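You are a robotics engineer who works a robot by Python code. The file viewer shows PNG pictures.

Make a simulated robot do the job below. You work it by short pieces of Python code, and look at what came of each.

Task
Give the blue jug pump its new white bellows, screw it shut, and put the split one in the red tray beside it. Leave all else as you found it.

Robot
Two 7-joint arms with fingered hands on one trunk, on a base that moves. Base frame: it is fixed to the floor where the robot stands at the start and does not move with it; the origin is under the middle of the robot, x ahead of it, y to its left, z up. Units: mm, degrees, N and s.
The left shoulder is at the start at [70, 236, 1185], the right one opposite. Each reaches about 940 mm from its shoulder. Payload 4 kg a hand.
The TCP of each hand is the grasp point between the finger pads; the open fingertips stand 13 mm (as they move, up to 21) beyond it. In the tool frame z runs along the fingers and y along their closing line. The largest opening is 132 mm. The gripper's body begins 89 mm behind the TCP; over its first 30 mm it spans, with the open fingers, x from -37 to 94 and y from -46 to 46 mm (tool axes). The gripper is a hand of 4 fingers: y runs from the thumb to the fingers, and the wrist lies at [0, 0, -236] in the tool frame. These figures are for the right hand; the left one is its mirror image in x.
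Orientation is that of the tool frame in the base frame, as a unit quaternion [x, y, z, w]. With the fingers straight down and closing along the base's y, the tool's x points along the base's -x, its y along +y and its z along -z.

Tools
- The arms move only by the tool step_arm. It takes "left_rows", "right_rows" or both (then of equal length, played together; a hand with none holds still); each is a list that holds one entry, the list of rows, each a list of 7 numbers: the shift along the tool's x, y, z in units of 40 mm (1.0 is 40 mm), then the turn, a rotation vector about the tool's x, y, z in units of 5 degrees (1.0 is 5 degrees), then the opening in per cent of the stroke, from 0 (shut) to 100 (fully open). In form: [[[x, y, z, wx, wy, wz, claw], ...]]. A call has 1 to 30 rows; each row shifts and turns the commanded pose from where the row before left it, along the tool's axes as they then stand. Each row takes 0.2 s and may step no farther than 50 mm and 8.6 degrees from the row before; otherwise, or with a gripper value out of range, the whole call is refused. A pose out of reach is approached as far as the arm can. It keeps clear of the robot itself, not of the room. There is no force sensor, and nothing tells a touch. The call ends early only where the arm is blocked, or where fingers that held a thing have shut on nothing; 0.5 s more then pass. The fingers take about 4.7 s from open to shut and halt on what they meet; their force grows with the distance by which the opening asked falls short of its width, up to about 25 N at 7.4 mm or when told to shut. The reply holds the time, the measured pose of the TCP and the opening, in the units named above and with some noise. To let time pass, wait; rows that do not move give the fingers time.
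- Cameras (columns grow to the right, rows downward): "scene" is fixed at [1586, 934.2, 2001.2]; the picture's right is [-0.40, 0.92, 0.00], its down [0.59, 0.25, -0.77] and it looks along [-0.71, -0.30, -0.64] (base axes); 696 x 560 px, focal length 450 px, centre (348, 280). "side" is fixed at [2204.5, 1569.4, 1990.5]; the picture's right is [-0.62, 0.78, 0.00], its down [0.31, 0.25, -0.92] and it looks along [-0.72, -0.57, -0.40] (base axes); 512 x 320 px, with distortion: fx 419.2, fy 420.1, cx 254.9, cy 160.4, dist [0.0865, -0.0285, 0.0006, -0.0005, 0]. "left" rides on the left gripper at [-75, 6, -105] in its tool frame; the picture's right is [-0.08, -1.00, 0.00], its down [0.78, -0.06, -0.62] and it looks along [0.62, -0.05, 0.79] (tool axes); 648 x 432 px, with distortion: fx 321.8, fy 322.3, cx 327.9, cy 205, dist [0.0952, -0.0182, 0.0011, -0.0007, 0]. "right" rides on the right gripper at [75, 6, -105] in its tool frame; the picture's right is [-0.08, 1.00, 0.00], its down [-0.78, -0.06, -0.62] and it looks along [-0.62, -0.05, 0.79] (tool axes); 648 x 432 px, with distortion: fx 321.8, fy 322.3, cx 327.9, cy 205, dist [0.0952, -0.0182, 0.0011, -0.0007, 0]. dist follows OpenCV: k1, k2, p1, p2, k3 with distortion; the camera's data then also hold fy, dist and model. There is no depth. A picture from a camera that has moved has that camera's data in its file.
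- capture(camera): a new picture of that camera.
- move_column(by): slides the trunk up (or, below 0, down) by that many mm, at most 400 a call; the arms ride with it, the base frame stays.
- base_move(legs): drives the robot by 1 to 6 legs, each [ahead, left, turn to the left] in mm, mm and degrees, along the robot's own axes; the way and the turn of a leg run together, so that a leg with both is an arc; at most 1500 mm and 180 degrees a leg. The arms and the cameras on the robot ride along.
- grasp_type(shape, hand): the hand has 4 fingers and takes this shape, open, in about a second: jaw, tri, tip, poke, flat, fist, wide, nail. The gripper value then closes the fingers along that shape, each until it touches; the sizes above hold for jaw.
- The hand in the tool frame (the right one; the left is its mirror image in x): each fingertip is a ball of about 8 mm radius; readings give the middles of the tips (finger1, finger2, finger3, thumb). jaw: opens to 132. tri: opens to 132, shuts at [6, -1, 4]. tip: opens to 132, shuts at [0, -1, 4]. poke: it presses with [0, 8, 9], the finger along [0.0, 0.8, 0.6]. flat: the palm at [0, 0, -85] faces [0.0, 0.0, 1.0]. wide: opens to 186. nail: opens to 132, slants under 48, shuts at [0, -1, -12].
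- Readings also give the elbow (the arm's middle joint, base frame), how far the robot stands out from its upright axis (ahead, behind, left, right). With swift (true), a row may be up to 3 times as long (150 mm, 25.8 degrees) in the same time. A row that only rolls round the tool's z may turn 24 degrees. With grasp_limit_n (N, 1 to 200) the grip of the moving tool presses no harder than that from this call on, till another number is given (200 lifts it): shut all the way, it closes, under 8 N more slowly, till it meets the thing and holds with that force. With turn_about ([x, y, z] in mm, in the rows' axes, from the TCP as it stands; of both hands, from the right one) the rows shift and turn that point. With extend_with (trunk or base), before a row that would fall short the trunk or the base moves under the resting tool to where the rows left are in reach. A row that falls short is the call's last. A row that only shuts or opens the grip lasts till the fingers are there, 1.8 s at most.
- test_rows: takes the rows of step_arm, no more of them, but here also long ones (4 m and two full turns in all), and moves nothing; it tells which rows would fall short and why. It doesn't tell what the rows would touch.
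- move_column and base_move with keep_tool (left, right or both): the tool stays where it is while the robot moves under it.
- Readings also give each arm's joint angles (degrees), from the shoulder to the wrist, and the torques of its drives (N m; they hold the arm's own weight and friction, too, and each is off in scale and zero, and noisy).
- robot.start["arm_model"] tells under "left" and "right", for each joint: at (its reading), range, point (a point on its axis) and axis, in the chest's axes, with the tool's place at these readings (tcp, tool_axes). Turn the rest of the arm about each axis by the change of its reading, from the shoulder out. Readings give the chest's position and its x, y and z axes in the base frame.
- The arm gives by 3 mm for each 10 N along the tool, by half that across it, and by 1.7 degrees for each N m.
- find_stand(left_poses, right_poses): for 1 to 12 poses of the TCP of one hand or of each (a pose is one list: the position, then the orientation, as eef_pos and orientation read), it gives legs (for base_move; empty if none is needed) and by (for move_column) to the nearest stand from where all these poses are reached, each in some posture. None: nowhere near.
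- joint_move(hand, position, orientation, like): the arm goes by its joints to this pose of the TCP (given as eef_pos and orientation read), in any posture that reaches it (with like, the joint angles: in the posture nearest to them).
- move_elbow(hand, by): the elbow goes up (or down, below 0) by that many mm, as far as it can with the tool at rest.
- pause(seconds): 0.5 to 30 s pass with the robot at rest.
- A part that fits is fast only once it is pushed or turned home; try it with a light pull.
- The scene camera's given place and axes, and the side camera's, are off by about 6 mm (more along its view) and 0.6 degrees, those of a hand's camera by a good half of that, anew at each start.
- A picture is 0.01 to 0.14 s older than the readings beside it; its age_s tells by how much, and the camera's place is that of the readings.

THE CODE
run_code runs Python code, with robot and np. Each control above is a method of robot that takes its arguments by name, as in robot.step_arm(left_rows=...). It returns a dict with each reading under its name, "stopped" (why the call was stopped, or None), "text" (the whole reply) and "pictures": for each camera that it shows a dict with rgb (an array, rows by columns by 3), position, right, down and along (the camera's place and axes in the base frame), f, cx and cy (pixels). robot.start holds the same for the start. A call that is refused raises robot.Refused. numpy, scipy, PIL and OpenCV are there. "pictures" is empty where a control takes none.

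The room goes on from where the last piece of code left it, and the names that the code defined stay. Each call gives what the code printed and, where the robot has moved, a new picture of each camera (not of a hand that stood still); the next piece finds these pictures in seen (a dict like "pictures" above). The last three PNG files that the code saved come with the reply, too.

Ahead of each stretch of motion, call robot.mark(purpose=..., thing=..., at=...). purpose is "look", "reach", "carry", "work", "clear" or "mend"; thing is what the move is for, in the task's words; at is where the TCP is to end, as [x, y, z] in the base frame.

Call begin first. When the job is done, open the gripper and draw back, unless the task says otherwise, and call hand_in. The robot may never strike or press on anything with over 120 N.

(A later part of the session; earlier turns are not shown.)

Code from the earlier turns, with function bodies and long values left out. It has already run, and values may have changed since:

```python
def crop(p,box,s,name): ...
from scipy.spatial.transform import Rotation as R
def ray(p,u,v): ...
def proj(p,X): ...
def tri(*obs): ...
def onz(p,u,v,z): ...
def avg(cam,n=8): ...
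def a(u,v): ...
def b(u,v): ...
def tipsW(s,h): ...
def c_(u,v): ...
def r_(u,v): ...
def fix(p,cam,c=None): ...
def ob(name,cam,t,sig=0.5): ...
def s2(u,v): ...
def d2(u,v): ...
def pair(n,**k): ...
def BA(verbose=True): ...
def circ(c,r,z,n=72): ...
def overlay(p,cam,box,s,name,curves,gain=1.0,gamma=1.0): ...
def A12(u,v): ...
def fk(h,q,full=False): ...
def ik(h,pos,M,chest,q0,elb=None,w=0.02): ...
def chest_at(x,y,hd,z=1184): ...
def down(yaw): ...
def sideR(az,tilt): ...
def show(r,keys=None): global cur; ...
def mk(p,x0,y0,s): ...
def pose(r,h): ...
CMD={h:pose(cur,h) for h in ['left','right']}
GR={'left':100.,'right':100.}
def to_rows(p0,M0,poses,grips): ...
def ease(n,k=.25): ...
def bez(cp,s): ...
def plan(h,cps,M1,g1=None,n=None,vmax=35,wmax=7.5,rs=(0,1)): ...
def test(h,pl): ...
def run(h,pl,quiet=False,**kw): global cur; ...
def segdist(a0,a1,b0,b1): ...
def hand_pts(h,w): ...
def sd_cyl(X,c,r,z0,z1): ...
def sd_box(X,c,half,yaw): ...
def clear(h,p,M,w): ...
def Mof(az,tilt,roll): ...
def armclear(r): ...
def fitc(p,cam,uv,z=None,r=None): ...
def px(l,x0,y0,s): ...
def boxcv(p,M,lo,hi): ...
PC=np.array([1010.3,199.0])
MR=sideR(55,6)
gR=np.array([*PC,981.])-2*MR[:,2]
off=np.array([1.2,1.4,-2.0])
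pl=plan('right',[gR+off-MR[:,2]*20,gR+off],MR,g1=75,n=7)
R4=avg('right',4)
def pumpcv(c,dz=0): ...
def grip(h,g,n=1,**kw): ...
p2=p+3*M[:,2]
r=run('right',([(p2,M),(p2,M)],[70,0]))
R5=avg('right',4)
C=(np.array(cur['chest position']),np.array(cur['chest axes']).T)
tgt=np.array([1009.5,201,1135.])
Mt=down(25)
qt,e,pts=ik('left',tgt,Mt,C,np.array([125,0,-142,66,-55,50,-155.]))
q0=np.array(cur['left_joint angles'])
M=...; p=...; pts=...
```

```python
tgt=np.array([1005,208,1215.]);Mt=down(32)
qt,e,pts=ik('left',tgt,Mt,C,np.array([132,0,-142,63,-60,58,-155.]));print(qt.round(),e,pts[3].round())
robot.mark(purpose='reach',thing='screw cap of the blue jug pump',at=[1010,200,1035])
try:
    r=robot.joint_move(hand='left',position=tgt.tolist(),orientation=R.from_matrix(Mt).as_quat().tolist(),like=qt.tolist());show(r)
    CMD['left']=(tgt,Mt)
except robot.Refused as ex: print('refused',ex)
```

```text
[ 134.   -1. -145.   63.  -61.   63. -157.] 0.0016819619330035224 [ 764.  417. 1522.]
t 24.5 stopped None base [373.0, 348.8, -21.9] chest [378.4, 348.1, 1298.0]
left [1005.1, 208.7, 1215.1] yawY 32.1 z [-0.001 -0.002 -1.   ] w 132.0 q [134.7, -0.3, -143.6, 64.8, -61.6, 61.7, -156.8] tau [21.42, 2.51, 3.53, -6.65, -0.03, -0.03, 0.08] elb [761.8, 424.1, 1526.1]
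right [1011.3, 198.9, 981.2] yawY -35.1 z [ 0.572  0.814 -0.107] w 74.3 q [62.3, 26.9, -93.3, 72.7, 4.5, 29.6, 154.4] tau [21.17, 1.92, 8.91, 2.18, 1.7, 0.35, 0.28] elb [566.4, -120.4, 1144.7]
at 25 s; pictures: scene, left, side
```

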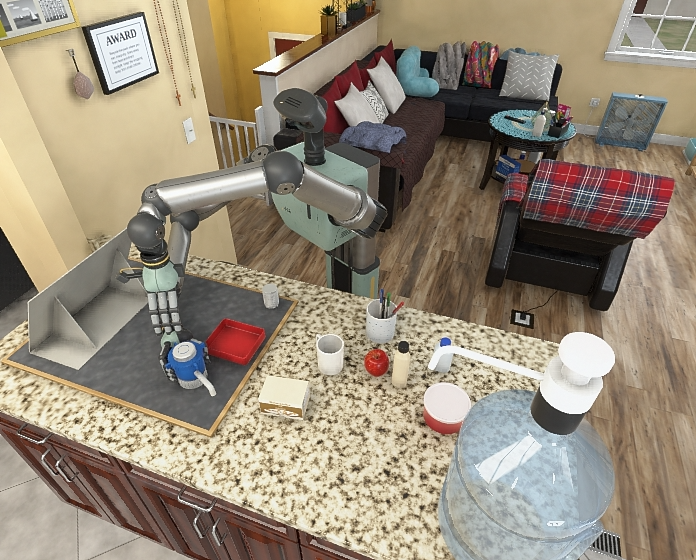

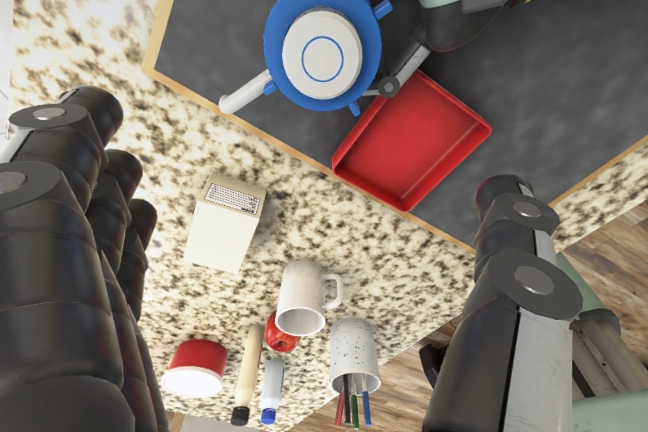

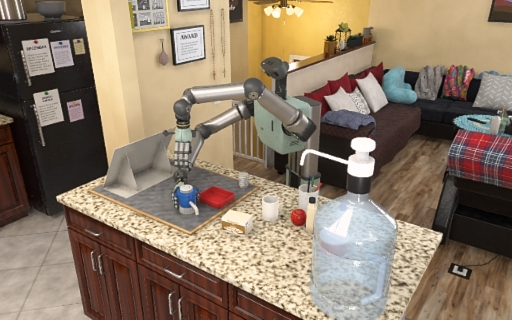

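```python
L2=avg('left',4);L2f=fix(L2,'left')
cL=onz(L2f,322.3,58.7,1057);print(cL)
def lugcv(c,a0,z,r0=45.5,r1=57.5): return [np.array([[c[0]+r*np.cos(np.radians(a0+90*k)),c[1]+r*np.sin(np.radians(a0+90*k)),z] for r in(r0,r1)]) for k in range(4)]
overlay(L2,'left',(240,0,420,130),6,'a.png',[circ(cL,15,1057),circ(cL,45.5,1039.5)]+lugcv(cL,68.3,1038))
pl=plan('left',[[cL[0],cL[1],1130],[cL[0],cL[1],1072]],down(23.3),g1=83,n=8)
r=run('left',pl)
L3=avg('left',4)
overlay(L3,'left',(0,0,648,432),2,'b.png',[circ(cL,15,1057),circ(cL,45.5,1039.5)]+lugcv(cL,68.3,1038))
print(r['left_fingertips'])
```

```text
[1011.9  200.5 1057. ]
left t 26.6 pos [1011.4  200.1 1071.5] err [-0.5 -0.4 -0.5] rot err [ 0.1  0.1 -0. ] w 109.4 q [122.5, 3.2, -141.1, 71.5, -51.7, 45.1, -155.5] tau [22.63, 1.32, 4.47, -6.27, -0.15, 0.03, 0.02] stopped None
[[-23.2, 63.0, 4.7], [0.2, 63.2, 5.2], [23.7, 63.4, 5.4], [0.5, -65.1, 3.2]]
at 27 s; pictures: scene, left, side, a.png, b.png
```

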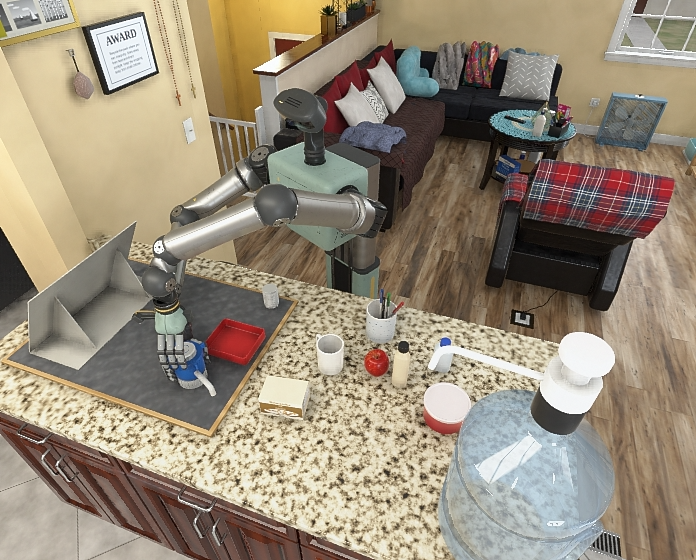

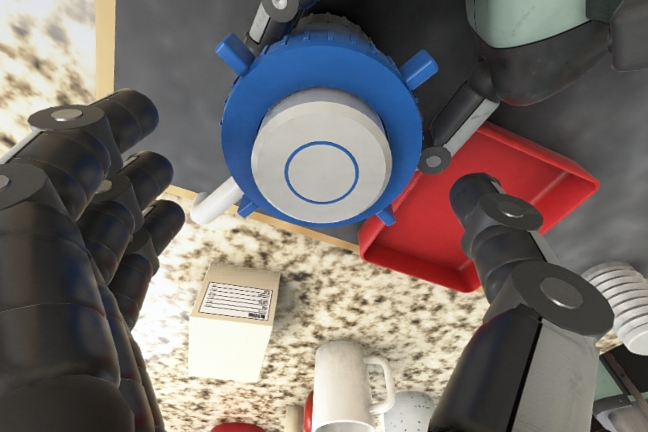

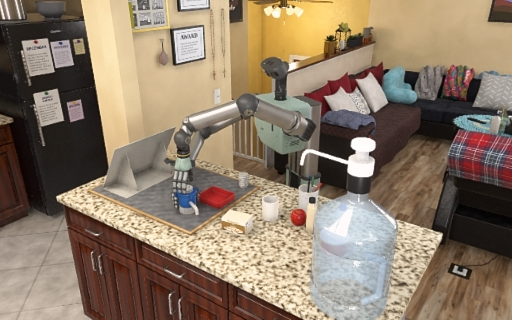

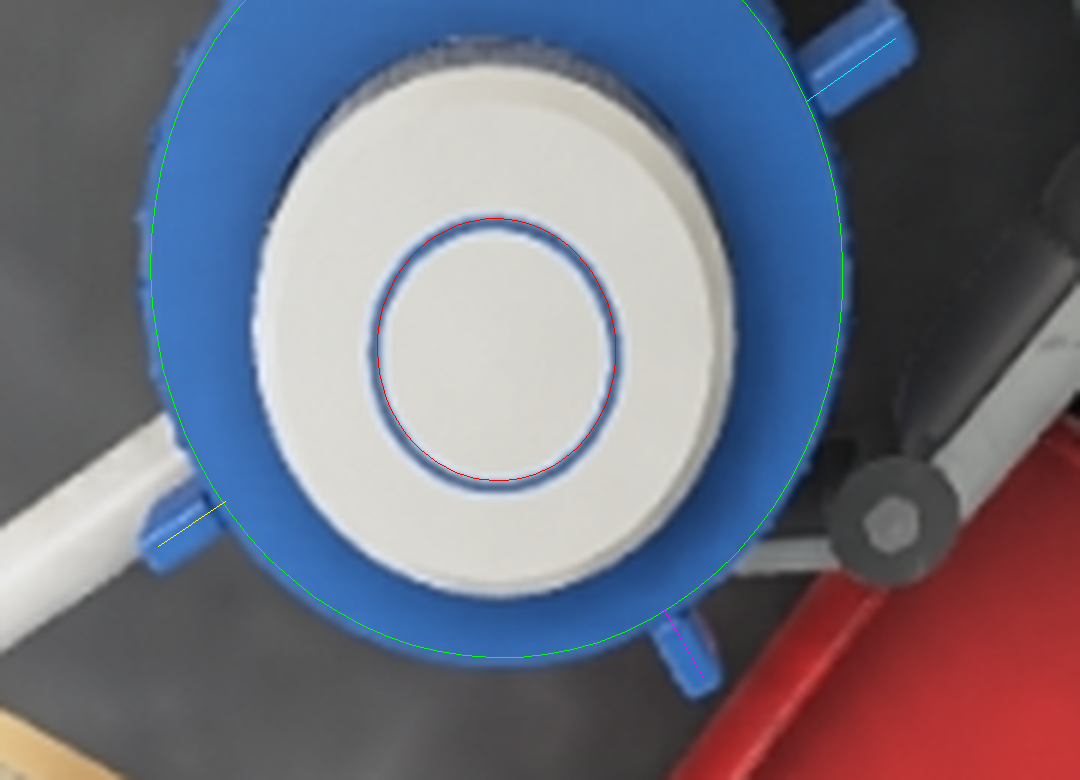

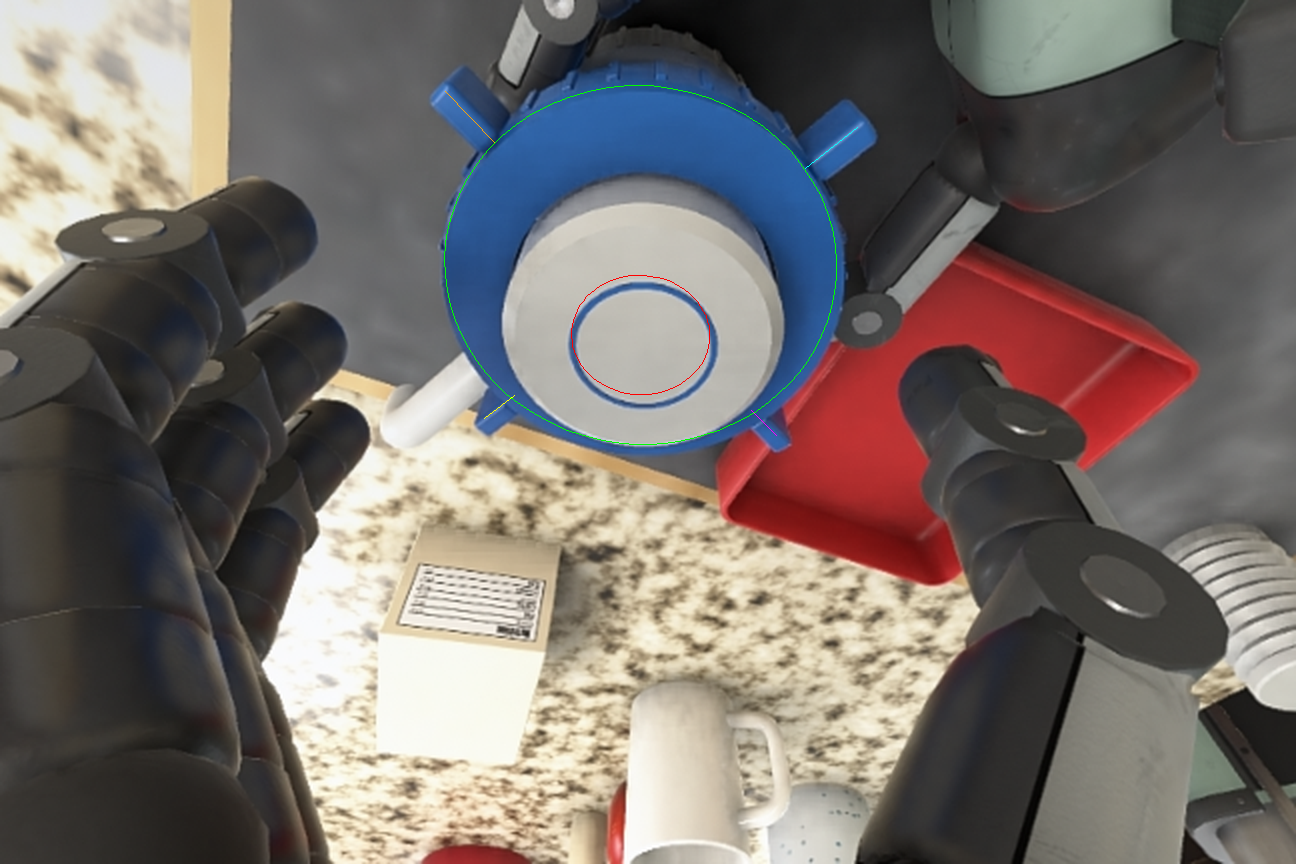

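```python
def sph(p,X,r):
    d=X-p['position'];d=d/np.linalg.norm(d);e1=np.cross(d,[0.3,0.5,1]);e1/=np.linalg.norm(e1);e2=np.cross(d,e1)
    t=np.linspace(0,2*np.pi,50);return X+r*(np.outer(np.cos(t),e1)+np.outer(np.sin(t),e2))
T=tipsW(cur,'left');stL3=cur
cv=[sph(L3,t,r_) for t,r_ in zip(T,[8.3,8.3,8.3,9.5])]
overlay(L3,'left',(80,70,220,250),6,'a.png',cv,gamma=.55)
overlay(L3,'left',(430,155,550,255),8,'b.png',cv,gamma=.55)
L3f=fix(L3,'left')
ring2=px([(495,221),(617,355),(497,486),(374,355),(410,255),(583,257),(583,450),(410,448)],240,0,6)
ring3=px([(643,285),(716,345),(644,406),(572,345)],0,0,2)
for z in [1055,1058,1061,1064]: print(z,fitc(L2,'left',ring2,z=z),fitc(L3,'left',ring3,z=z))
p,M=pose(cur,'left');print(M.T@(L3['position']-p),M.T@(L3f['position']-p))
```

```text
1055 (array([1011.4,  201.3,   15.5]), np.float64(0.2)) (array([1009.5,  203.8,   16. ]), np.float64(0.1))
1058 (array([1011.9,  200.7,   15.3]), np.float64(0.2)) (array([1010.3,  202. ,   15.6]), np.float64(0.1))
1061 (array([1012.3,  200. ,   15.2]), np.float64(0.2)) (array([1011.2,  200.3,   15.2]), np.float64(0.1))
1064 (array([1012.7,  199.4,   15. ]), np.float64(0.2)) (array([1012. ,  198.6,   14.8]), np.float64(0.1))
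[ -73.19157209    4.71001754 -104.32765458] [ -73.88111524    3.42391983 -105.51410999]
at 27 s; pictures: a.png, b.png
```

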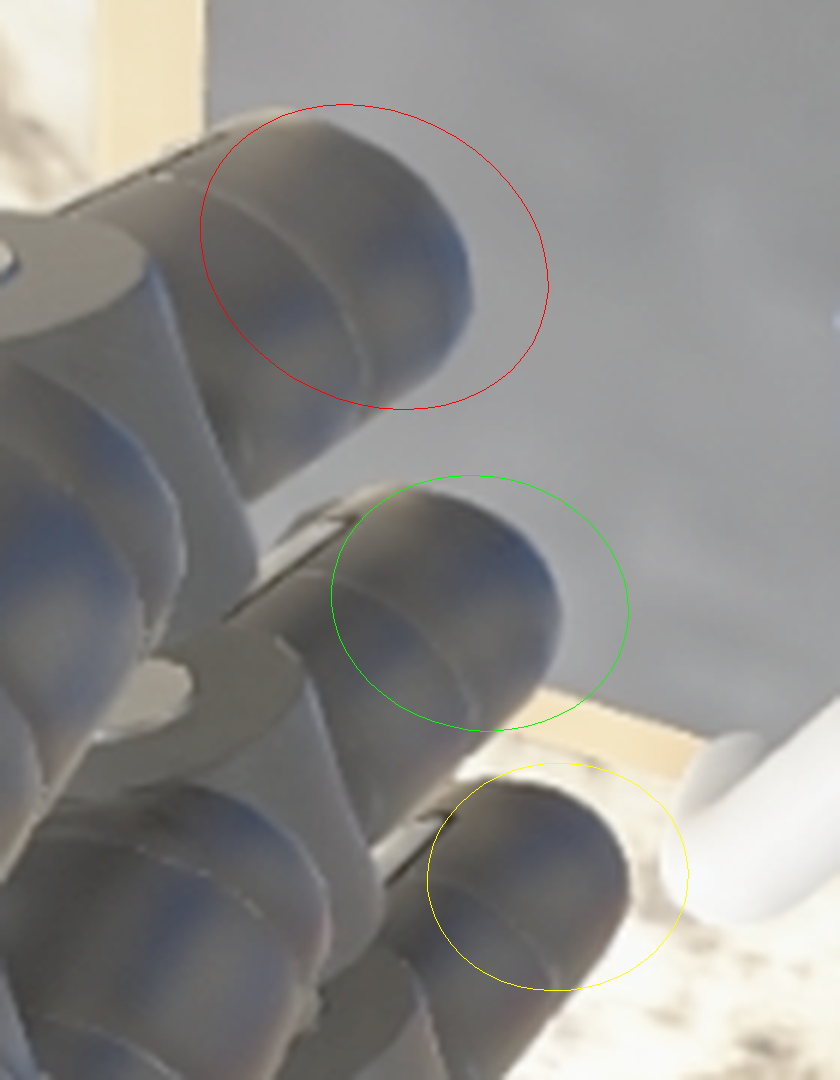

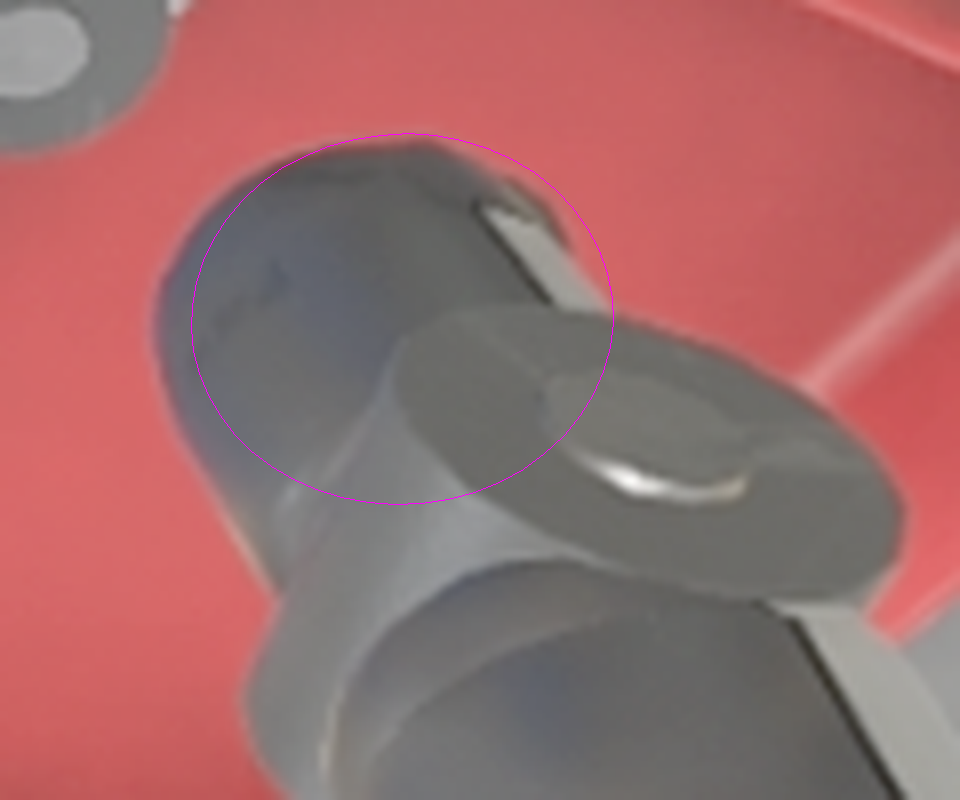

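```python
cL=np.array([1013.0,200.6])
r=run('left',plan('left',[[*cL,1038.5]],down(23.3),g1=80,n=4))
r=grip('left',0)
print(r['left_fingertips']);show(r)
L4=avg('left',4);R6=avg('right',4);stL4=cur
overlay(R6,'right',(0,0,648,432),2,'b.png',pumpcv(PC),gamma=.7)
```

```text
left t 27.8 pos [1014.2  200.1 1037.5] err [ 1.2 -0.5 -1. ] rot err [-0.1  0.1 -0. ] w 102.6 q [119.0, 3.1, -141.5, 70.9, -50.0, 42.4, -154.8] tau [23.51, 1.48, 5.32, -4.99, 0.02, -0.16, 0.1] stopped None
left t 29.7 pos [1013.   199.3 1038.2] err [ 0.  -1.3 -0.3] rot err [ 0.  0. -0.] w 77.8 q [119.1, 3.2, -141.4, 71.2, -50.0, 42.2, -154.6] tau [22.67, 1.13, 4.56, -5.96, -0.17, -0.13, 0.05] stopped None
[[-23.3, 41.3, 4.6], [-0.1, 47.8, 5.8], [23.1, 45.1, 4.9], [0.3, -57.0, 2.9]]
t 29.7 stopped None base [373.0, 348.8, -21.9] chest [378.5, 347.8, 1298.0]
left [1013.0, 199.3, 1038.2] yawY 23.3 z [ 0.  0. -1.] w 77.8 q [119.1, 3.2, -141.4, 71.2, -50.0, 42.2, -154.6] tau [22.67, 1.13, 4.56, -5.96, -0.17, -0.13, 0.05] elb [816.5, 423.8, 1446.2]
right [1011.3, 198.8, 981.1] yawY -35.2 z [ 0.573  0.813 -0.105] w 74.3 q [62.3, 26.9, -93.3, 72.7, 4.5, 29.5, 154.4] tau [20.64, 1.73, 8.9, 2.78, 1.72, 0.24, 0.26] elb [566.2, -120.8, 1149.3]
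at 30 s; pictures: scene, left, side, b.png
```

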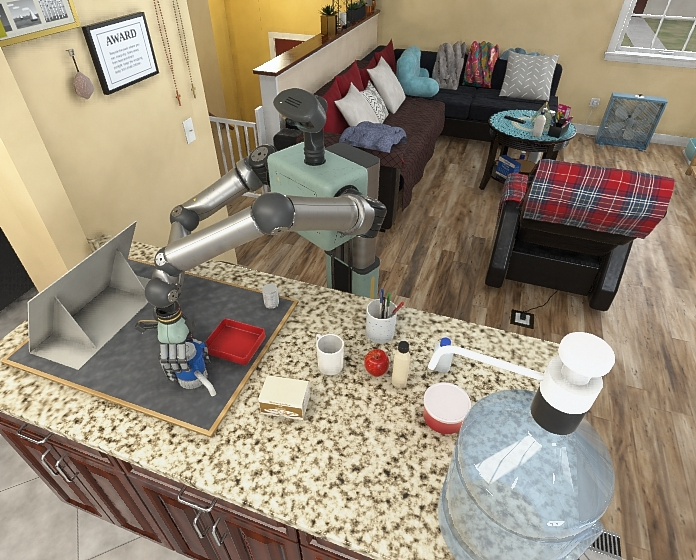

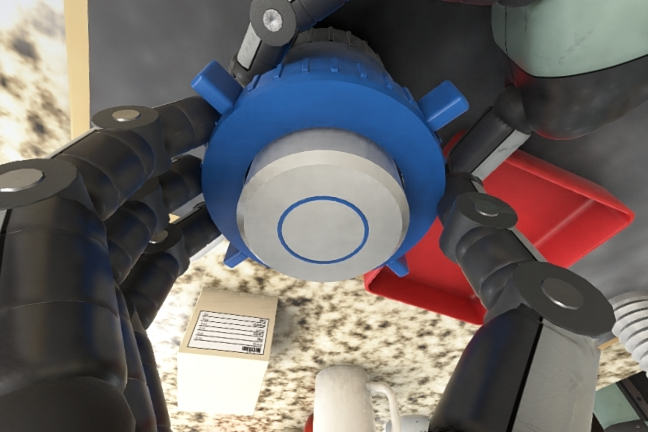

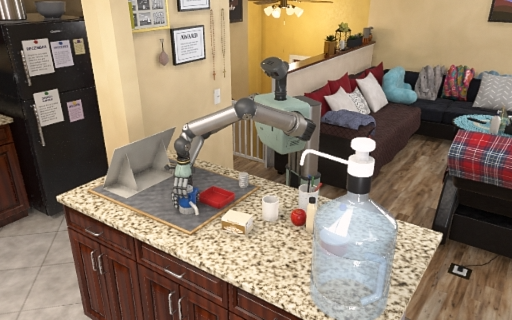

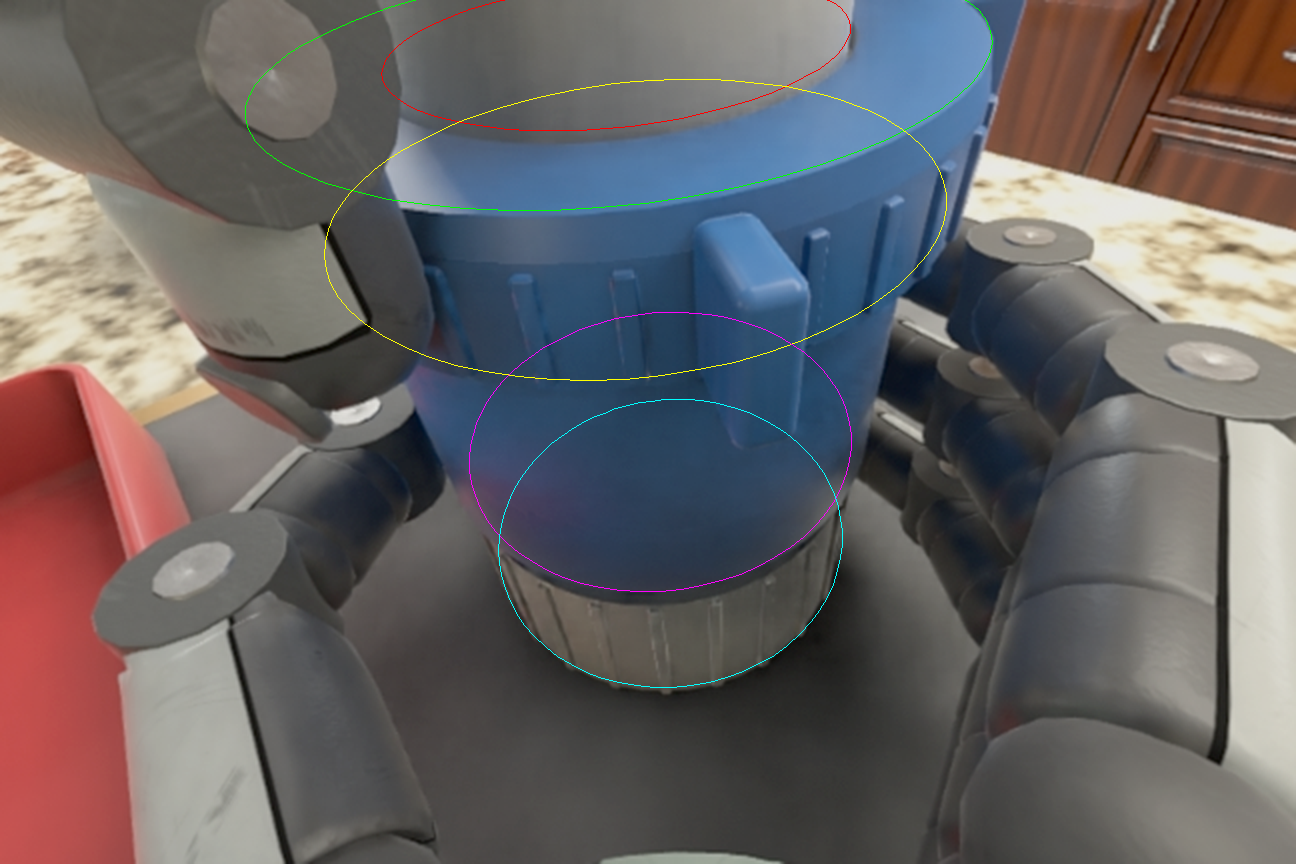

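```python
def yaw_of(M): return np.degrees(np.arctan2(M[1,1],M[0,1]))
def turn(deg,dz=0,step=12,ctr=(0,0),n=None,g=None):
    p0,M0=CMD['left'];c0=p0+M0@[ctr[0],ctr[1],0]
    n=n or int(np.ceil(abs(deg)/step*1.2));poses=[]
    for s in ease(n,.2):
        M=R.from_euler('z',deg*s,degrees=True).as_matrix()@M0
        poses.append((c0-M@[ctr[0],ctr[1],0]+[0,0,dz*s],M))
    return poses,[GR['left'] if g is None else g]*n
robot.mark(purpose='work',thing='screw cap of the blue jug pump (unscrew)',at=[1013,200,1040])
r=run('left',turn(50,dz=.5,step=8));show(r);print(r['left_fingertips'])
L5=avg('left',4);R7=avg('right',4);stL5=cur
overlay(R7,'right',(0,0,648,432),2,'b.png',pumpcv(PC),gamma=.7)
```

```text
left t 31.7 pos [1012.7  202.6 1038.3] err [-0.3  2.  -0.7] rot err [ 0.3 -0.   0.4] w 77.4 q [112.0, 7.3, -125.9, 65.6, -68.8, 32.9, -116.8] tau [24.1, -0.38, 6.98, -5.35, 0.93, -0.29, 0.13] stopped None
t 31.7 stopped None base [373.0, 348.8, -21.9] chest [378.6, 348.1, 1298.1]
left [1012.7, 202.6, 1038.3] yawY 73.7 z [ 0.001  0.006 -1.   ] w 77.4 q [112.0, 7.3, -125.9, 65.6, -68.8, 32.9, -116.8] tau [24.1, -0.38, 6.98, -5.35, 0.93, -0.29, 0.13] elb [836.4, 437.0, 1409.6]
right [1012.1, 197.6, 981.2] yawY -35.0 z [ 0.571  0.814 -0.106] w 74.3 q [62.4, 26.8, -93.3, 72.5, 4.5, 29.9, 154.5] tau [19.91, 0.41, 8.22, 3.94, 1.43, 0.73, 0.23] elb [568.0, -121.6, 1145.4]
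[[-23.3, 41.3, 4.6], [-0.1, 47.8, 5.8], [22.9, 44.0, 5.2], [0.3, -57.0, 2.9]]
at 32 s; pictures: scene, left, side, b.png
```

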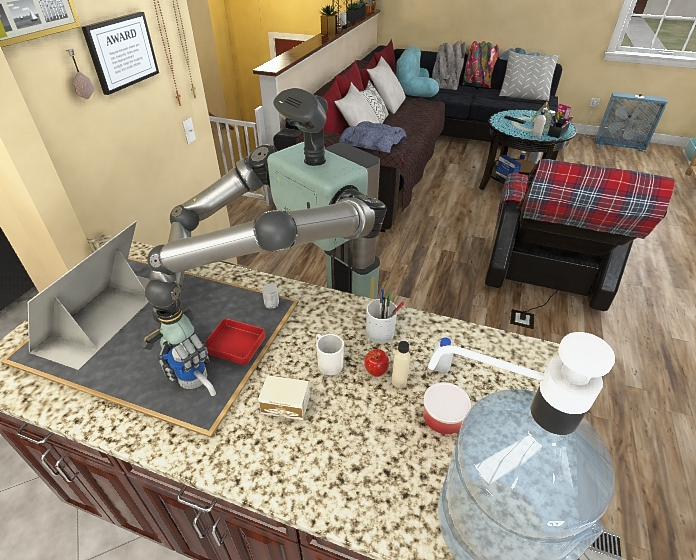

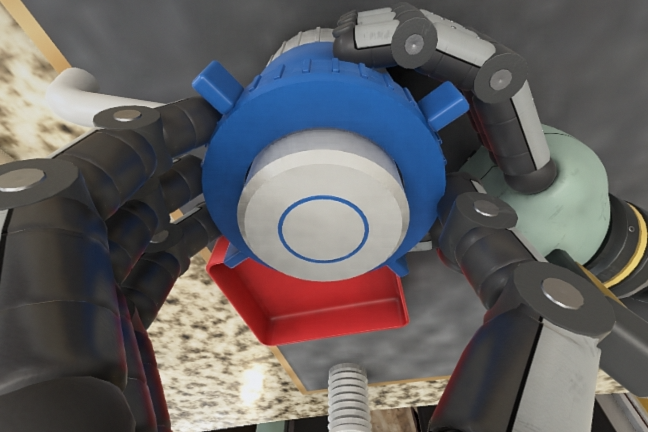

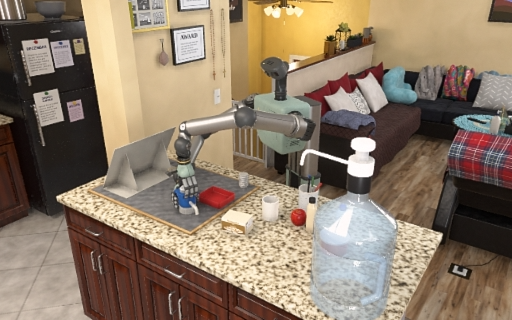

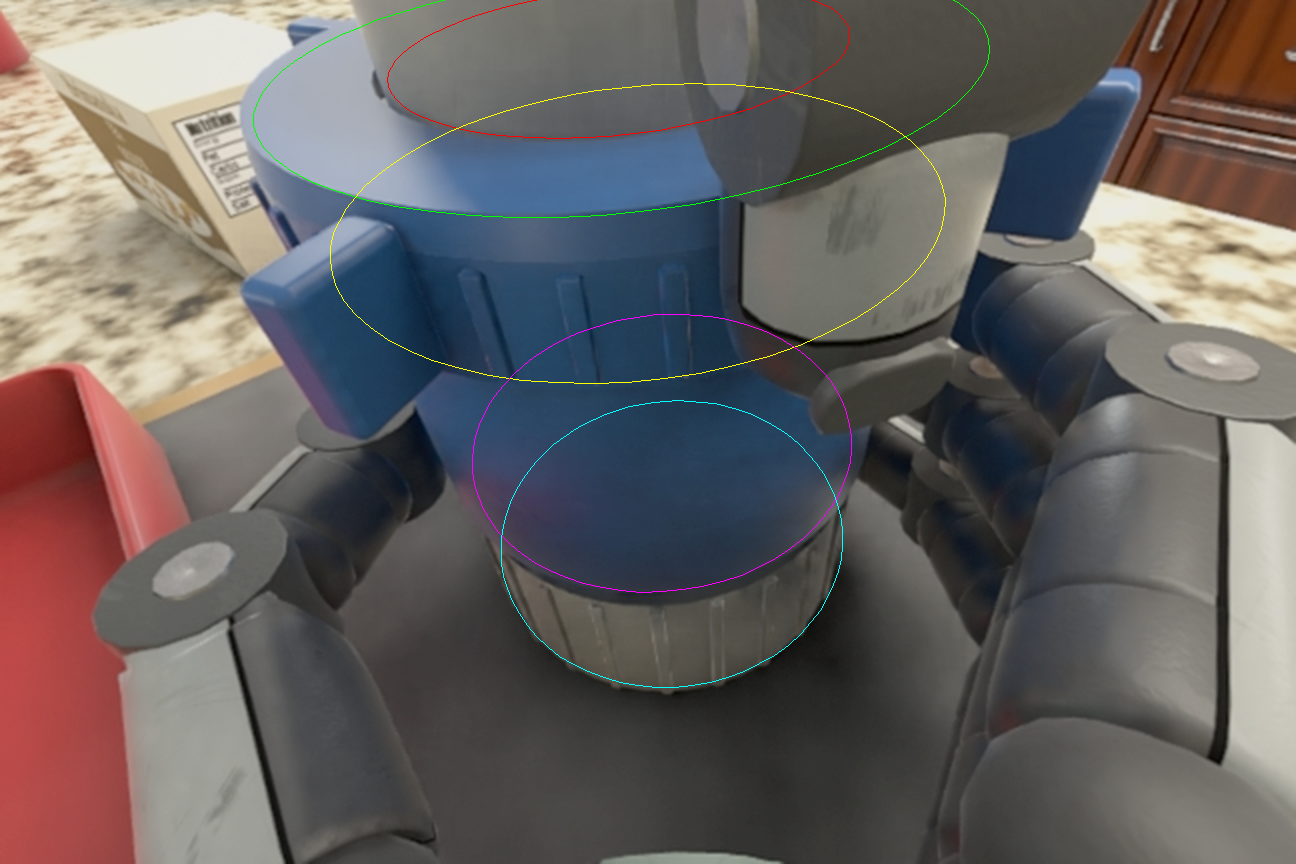

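```python
AX=np.array([1008.3,201.7]);CT=np.array([3.,-4.,0])
def screw(yaw1,z1,ct,step=14,n=None,g=None,yaw0=None):
    global YAW
    p0,M0=CMD['left'];e0=(p0+M0@ct)[:2]-AX
    deg=yaw1-YAW;n=n or int(np.ceil(abs(deg)/step*1.2));poses=[]
    for i,s in enumerate(ease(n,.2)):
        M=down(YAW+deg*s)
        poses.append((np.r_[AX+e0*max(0,1-(i+1)/3),p0[2]+(z1-p0[2])*s]-M@ct,M))
    return poses,[GR['left'] if g is None else g]*n
YAW=73.3
pl=screw(203.3,1040,CT,step=8)
r=run('left',pl);YAW=203.3;show(r);print(r['left_fingertips'])
L6=avg('left',4);R8=avg('right',4);stL6=cur
overlay(R8,'right',(0,0,648,432),2,'b.png',pumpcv(PC),gamma=.7)
```

```text
left t 36.0 pos [1003.1  201.7 1039.7] err [-0.3 -1.2 -0.3] rot err [-0.3  0.2  0.1] w 77.4 q [109.9, 10.0, -119.1, 67.3, -73.6, 27.8, 11.8] tau [22.84, 1.55, 6.52, -3.58, -1.05, 0.14, 0.07] stopped None
t 36.0 stopped None base [373.0, 348.8, -21.9] chest [378.7, 347.9, 1297.9]
left [1003.1, 201.7, 1039.7] yawY -156.6 z [-0.003 -0.005 -1.   ] w 77.4 q [109.9, 10.0, -119.1, 67.3, -73.6, 27.8, 11.8] tau [22.84, 1.55, 6.52, -3.58, -1.05, 0.14, 0.07] elb [842.5, 448.6, 1402.0]
right [1010.5, 199.2, 981.3] yawY -34.9 z [ 0.569  0.815 -0.107] w 74.3 q [62.4, 26.9, -93.4, 72.9, 4.5, 29.5, 154.2] tau [20.54, 3.42, 8.69, 0.77, 1.62, -0.36, 0.35] elb [568.0, -121.6, 1145.4]
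[[-23.3, 41.3, 4.6], [-0.1, 47.8, 5.8], [22.9, 44.0, 5.2], [0.6, -57.7, 2.9]]
at 36 s; pictures: scene, left, side, b.png
```

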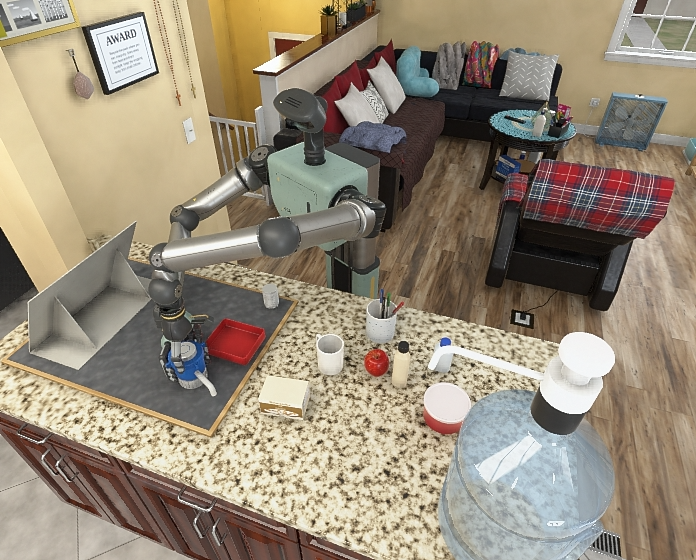

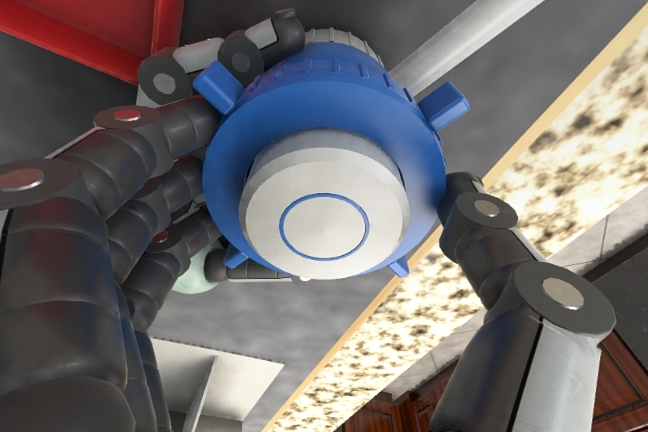

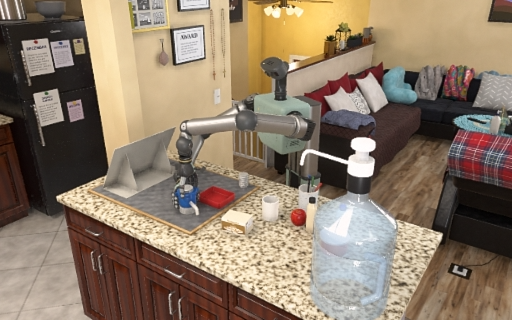

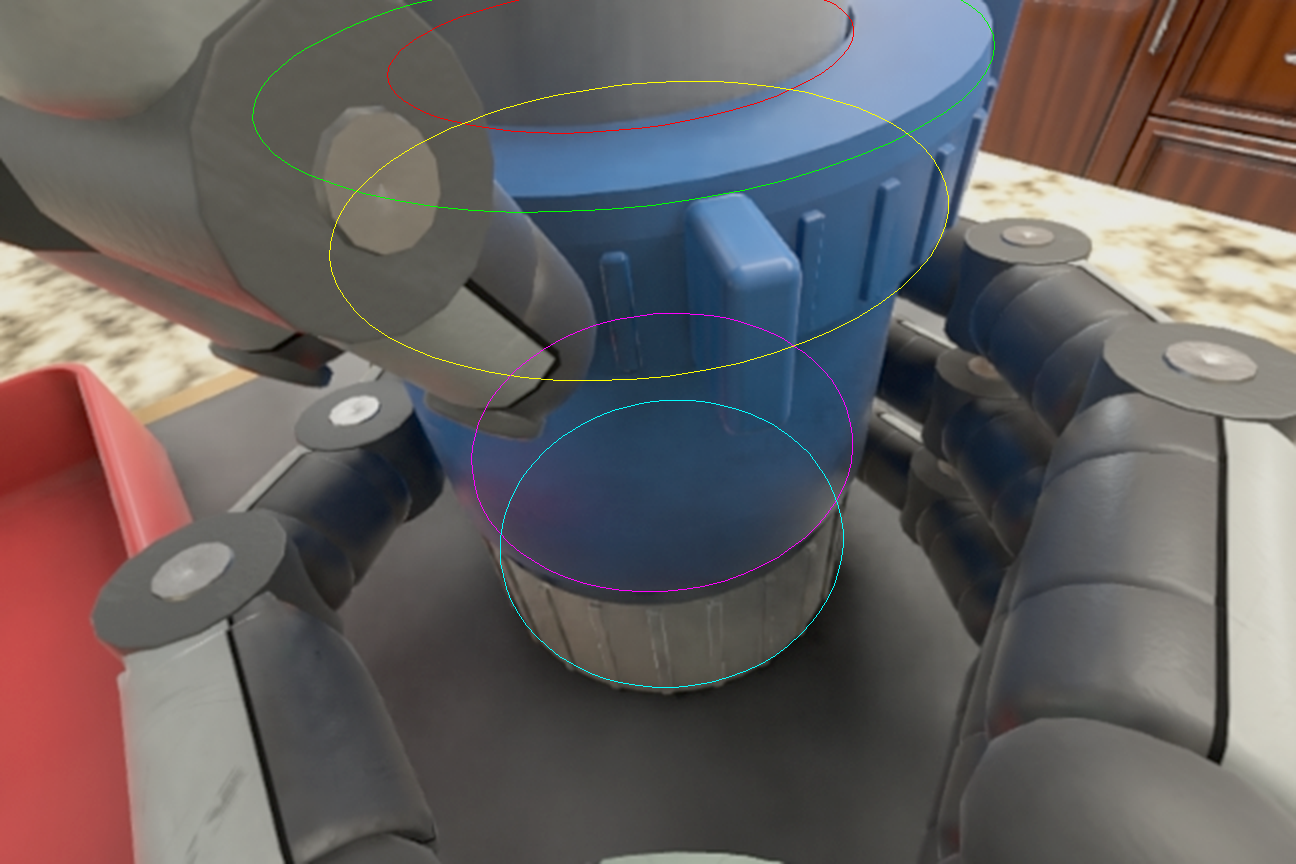

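```python
CT=np.array([2.6,-3.6,0])
pl=screw(355,1043.5,CT,step=12)
test('left',pl)
try:
    r=run('left',pl)
except robot.Refused as ex:
    print(ex);pl=screw(355,1043.5,CT,step=8);r=run('left',pl)
YAW=355;show(r);print(r['left_fingertips'])
L7=avg('left',4);R9=avg('right',4);stL7=cur
def asR(p):
    q=dict(R6);q['rgb']=p['rgb'];return q
overlay(asR(R9),'right',(0,0,648,432),2,'b.png',pumpcv(PC,3.7),gamma=.7)
```

```text
every row is in reach
left fingertips at the last pose, as now bent (base frame): [[1049.0, 172.0, 1040.0], [1058.0, 195.0, 1040.0], [1056.0, 218.0, 1040.0], [953.0, 204.0, 1042.0]]
left t 39.5 pos [1012.   198.8 1042.5] err [ 0.3  0.  -1. ] rot err [-0.2 -0.2  0.2] w 77.9 q [108.6, 9.1, -117.4, 63.5, -75.8, 26.9, 160.7] tau [26.84, 0.32, 7.71, -3.74, -0.62, 0.38, 0.07] stopped None
t 39.5 stopped None base [373.0, 348.8, -21.9] chest [377.8, 348.2, 1298.1]
left [1012.0, 198.8, 1042.5] yawY -4.8 z [ 0.003 -0.003 -1.   ] w 77.9 q [108.6, 9.1, -117.4, 63.5, -75.8, 26.9, 160.7] tau [26.84, 0.32, 7.71, -3.74, -0.62, 0.38, 0.07] elb [842.7, 442.9, 1396.7]
right [1010.2, 199.4, 982.3] yawY -34.9 z [ 0.57   0.815 -0.105] w 73.8 q [62.5, 27.0, -93.4, 73.0, 4.5, 29.5, 154.2] tau [20.04, 3.57, 7.91, 0.47, 1.15, -0.54, 0.43] elb [566.8, -121.6, 1145.6]
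[[-23.3, 41.3, 4.6], [-0.1, 47.8, 5.8], [22.9, 44.0, 5.2], [-0.3, -57.0, 2.9]]
at 40 s; pictures: scene, left, side, b.png
```

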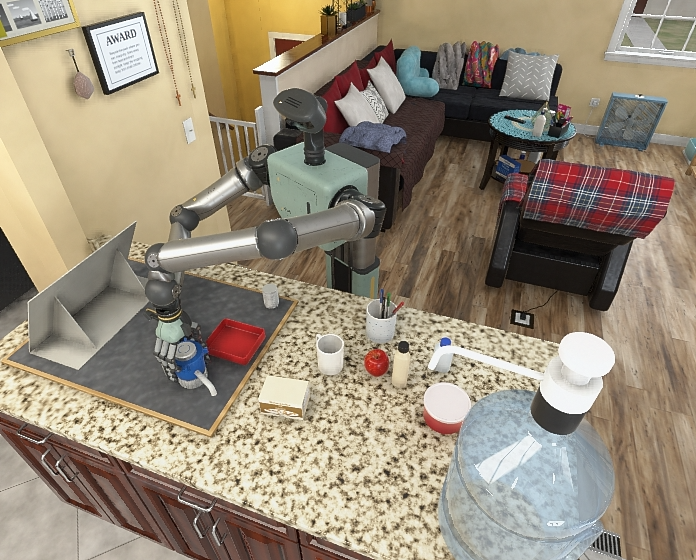

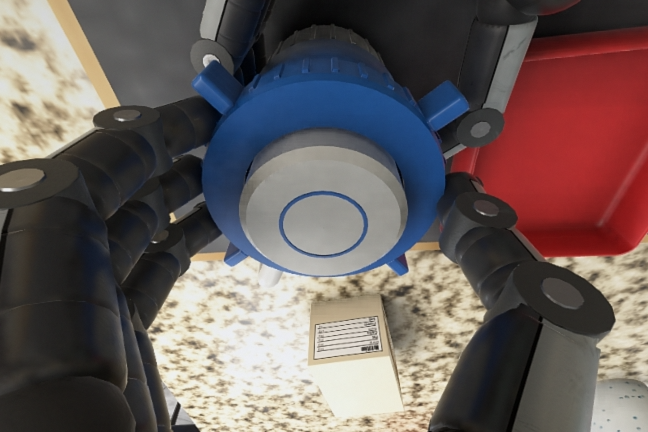

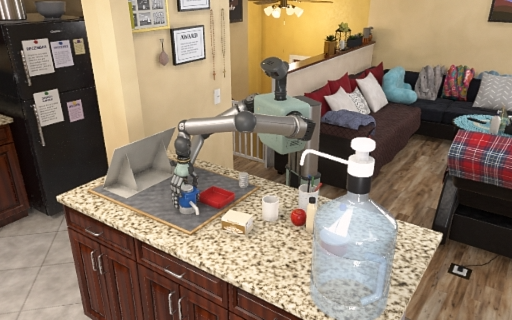

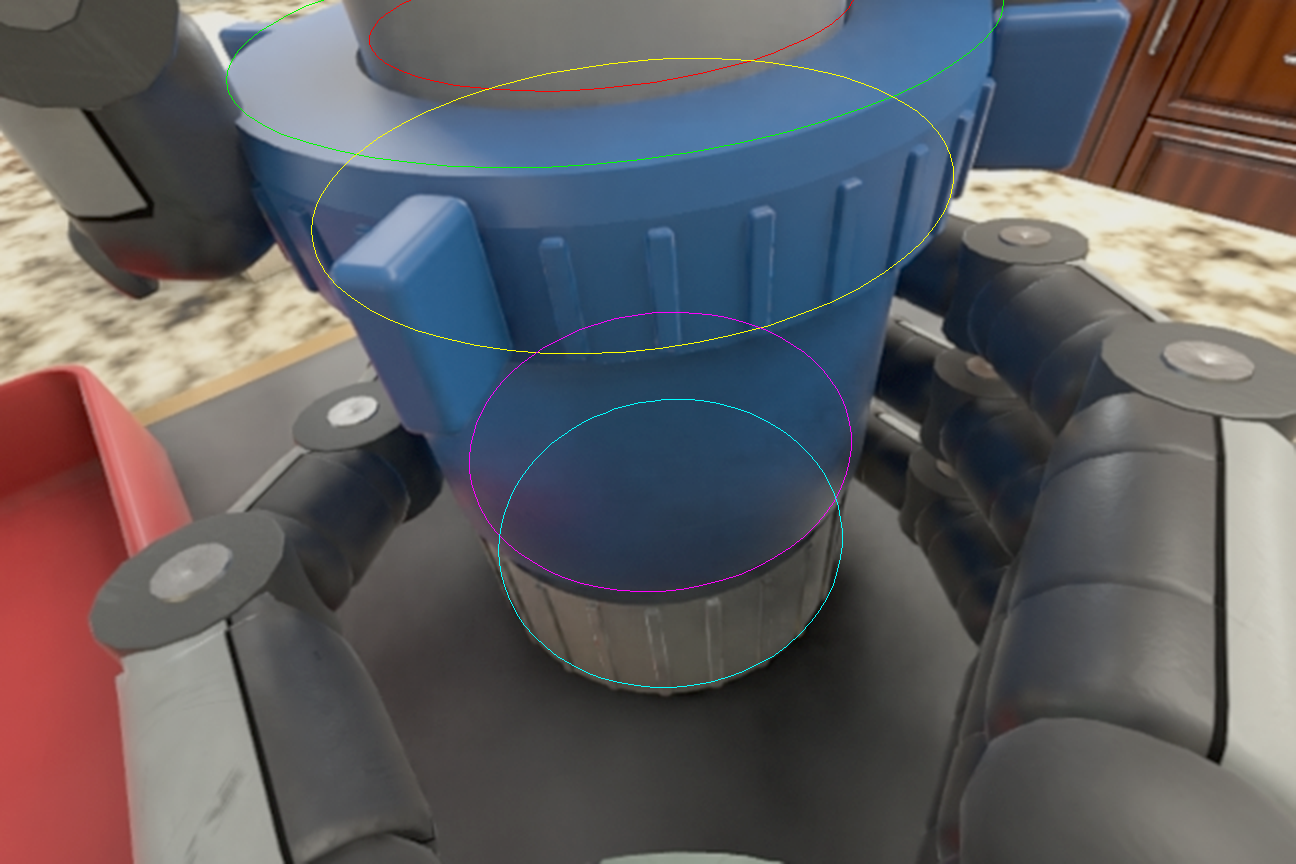

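```python
AX=np.array([1009.4,201.0])
def regrip(yaw1,z1,zup,g=76):
    global YAW
    p0,M0=CMD['left'];pc=np.r_[AX,p0[2]-1]
    poses=[(p0-[0,0,1],M0),((p0+pc)/2,M0),(pc,M0),(pc,M0)]
    poses+=[(np.r_[AX,p0[2]+(zup-p0[2])*.45],M0),(np.r_[AX,zup],M0)]
    n=int(np.ceil(abs(yaw1-YAW)/19.5))
    for s in ease(n,.15): poses.append((np.r_[AX,zup],down(YAW+(yaw1-YAW)*s)))
    M1=down(yaw1);p1=np.r_[AX,z1]-M1@CT
    poses+=[(np.r_[AX,zup-3],M1),((np.r_[AX,zup]+2*p1)/3,M1),(p1,M1)]
    return poses,[g]*len(poses)
CT=np.array([0,-3.,0])
robot.mark(purpose='reach',thing='screw cap of the blue jug pump (new grip)',at=[1009,204,1042])
pl=regrip(85,1042,1066)
print(len(pl[0]),np.abs(np.array(to_rows(*CMD['left'],*pl))[:,5]).max()*5)
r=run('left',pl);YAW=85
print(r['left_fingertips'])
L8=avg('left',3);stL8=cur
r=grip('left',0);show(r);print(r['left_fingertips'])
L9=avg('left',4);R10=avg('right',4);stL9=cur
overlay(asR(R10),'right',(0,0,648,432),2,'b.png',pumpcv(PC,3.2),gamma=.7)
```

```text
23 21.629663538567243
left t 45.6 pos [1008.7  204.3 1043.2] err [-1.   0.3  1.2] rot err [0.1 0.3 0.2] w 100.9 q [114.6, 7.4, -129.3, 68.8, -64.8, 35.3, -102.0] tau [22.69, 0.88, 6.05, -4.1, -0.15, -0.09, 0.07] stopped None
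[[-22.5, 57.6, 5.0], [1.1, 59.3, 5.0], [23.3, 58.5, 4.6], [0.1, -59.5, 3.4]]
left t 47.7 pos [1008.2  205.1 1042.7] err [-1.5  1.1  0.7] rot err [0.1 0.2 0.3] w 79.3 q [114.7, 7.3, -129.3, 68.8, -64.8, 35.3, -101.9] tau [22.88, 1.81, 5.77, -4.25, -0.4, -0.03, 0.0] stopped None
t 47.7 stopped None base [373.0, 348.7, -21.9] chest [377.6, 347.5, 1297.1]
left [1008.2, 205.1, 1042.7] yawY 85.3 z [-0.004  0.002 -1.   ] w 79.3 q [114.7, 7.3, -129.3, 68.8, -64.8, 35.3, -101.9] tau [22.88, 1.81, 5.77, -4.25, -0.4, -0.03, 0.0] elb [834.2, 438.9, 1425.0]
right [1010.1, 197.2, 981.8] yawY -35.3 z [ 0.575  0.811 -0.107] w 73.8 q [62.3, 26.9, -93.3, 72.8, 4.6, 29.5, 154.3] tau [20.64, 2.24, 9.05, 1.9, 1.82, 0.03, 0.26] elb [564.1, -122.4, 1144.9]
[[-22.7, 43.9, 5.6], [0.2, 49.1, 5.1], [23.5, 44.9, 5.2], [0.0, -55.7, 3.5]]
at 48 s; pictures: scene, left, side, b.png
```

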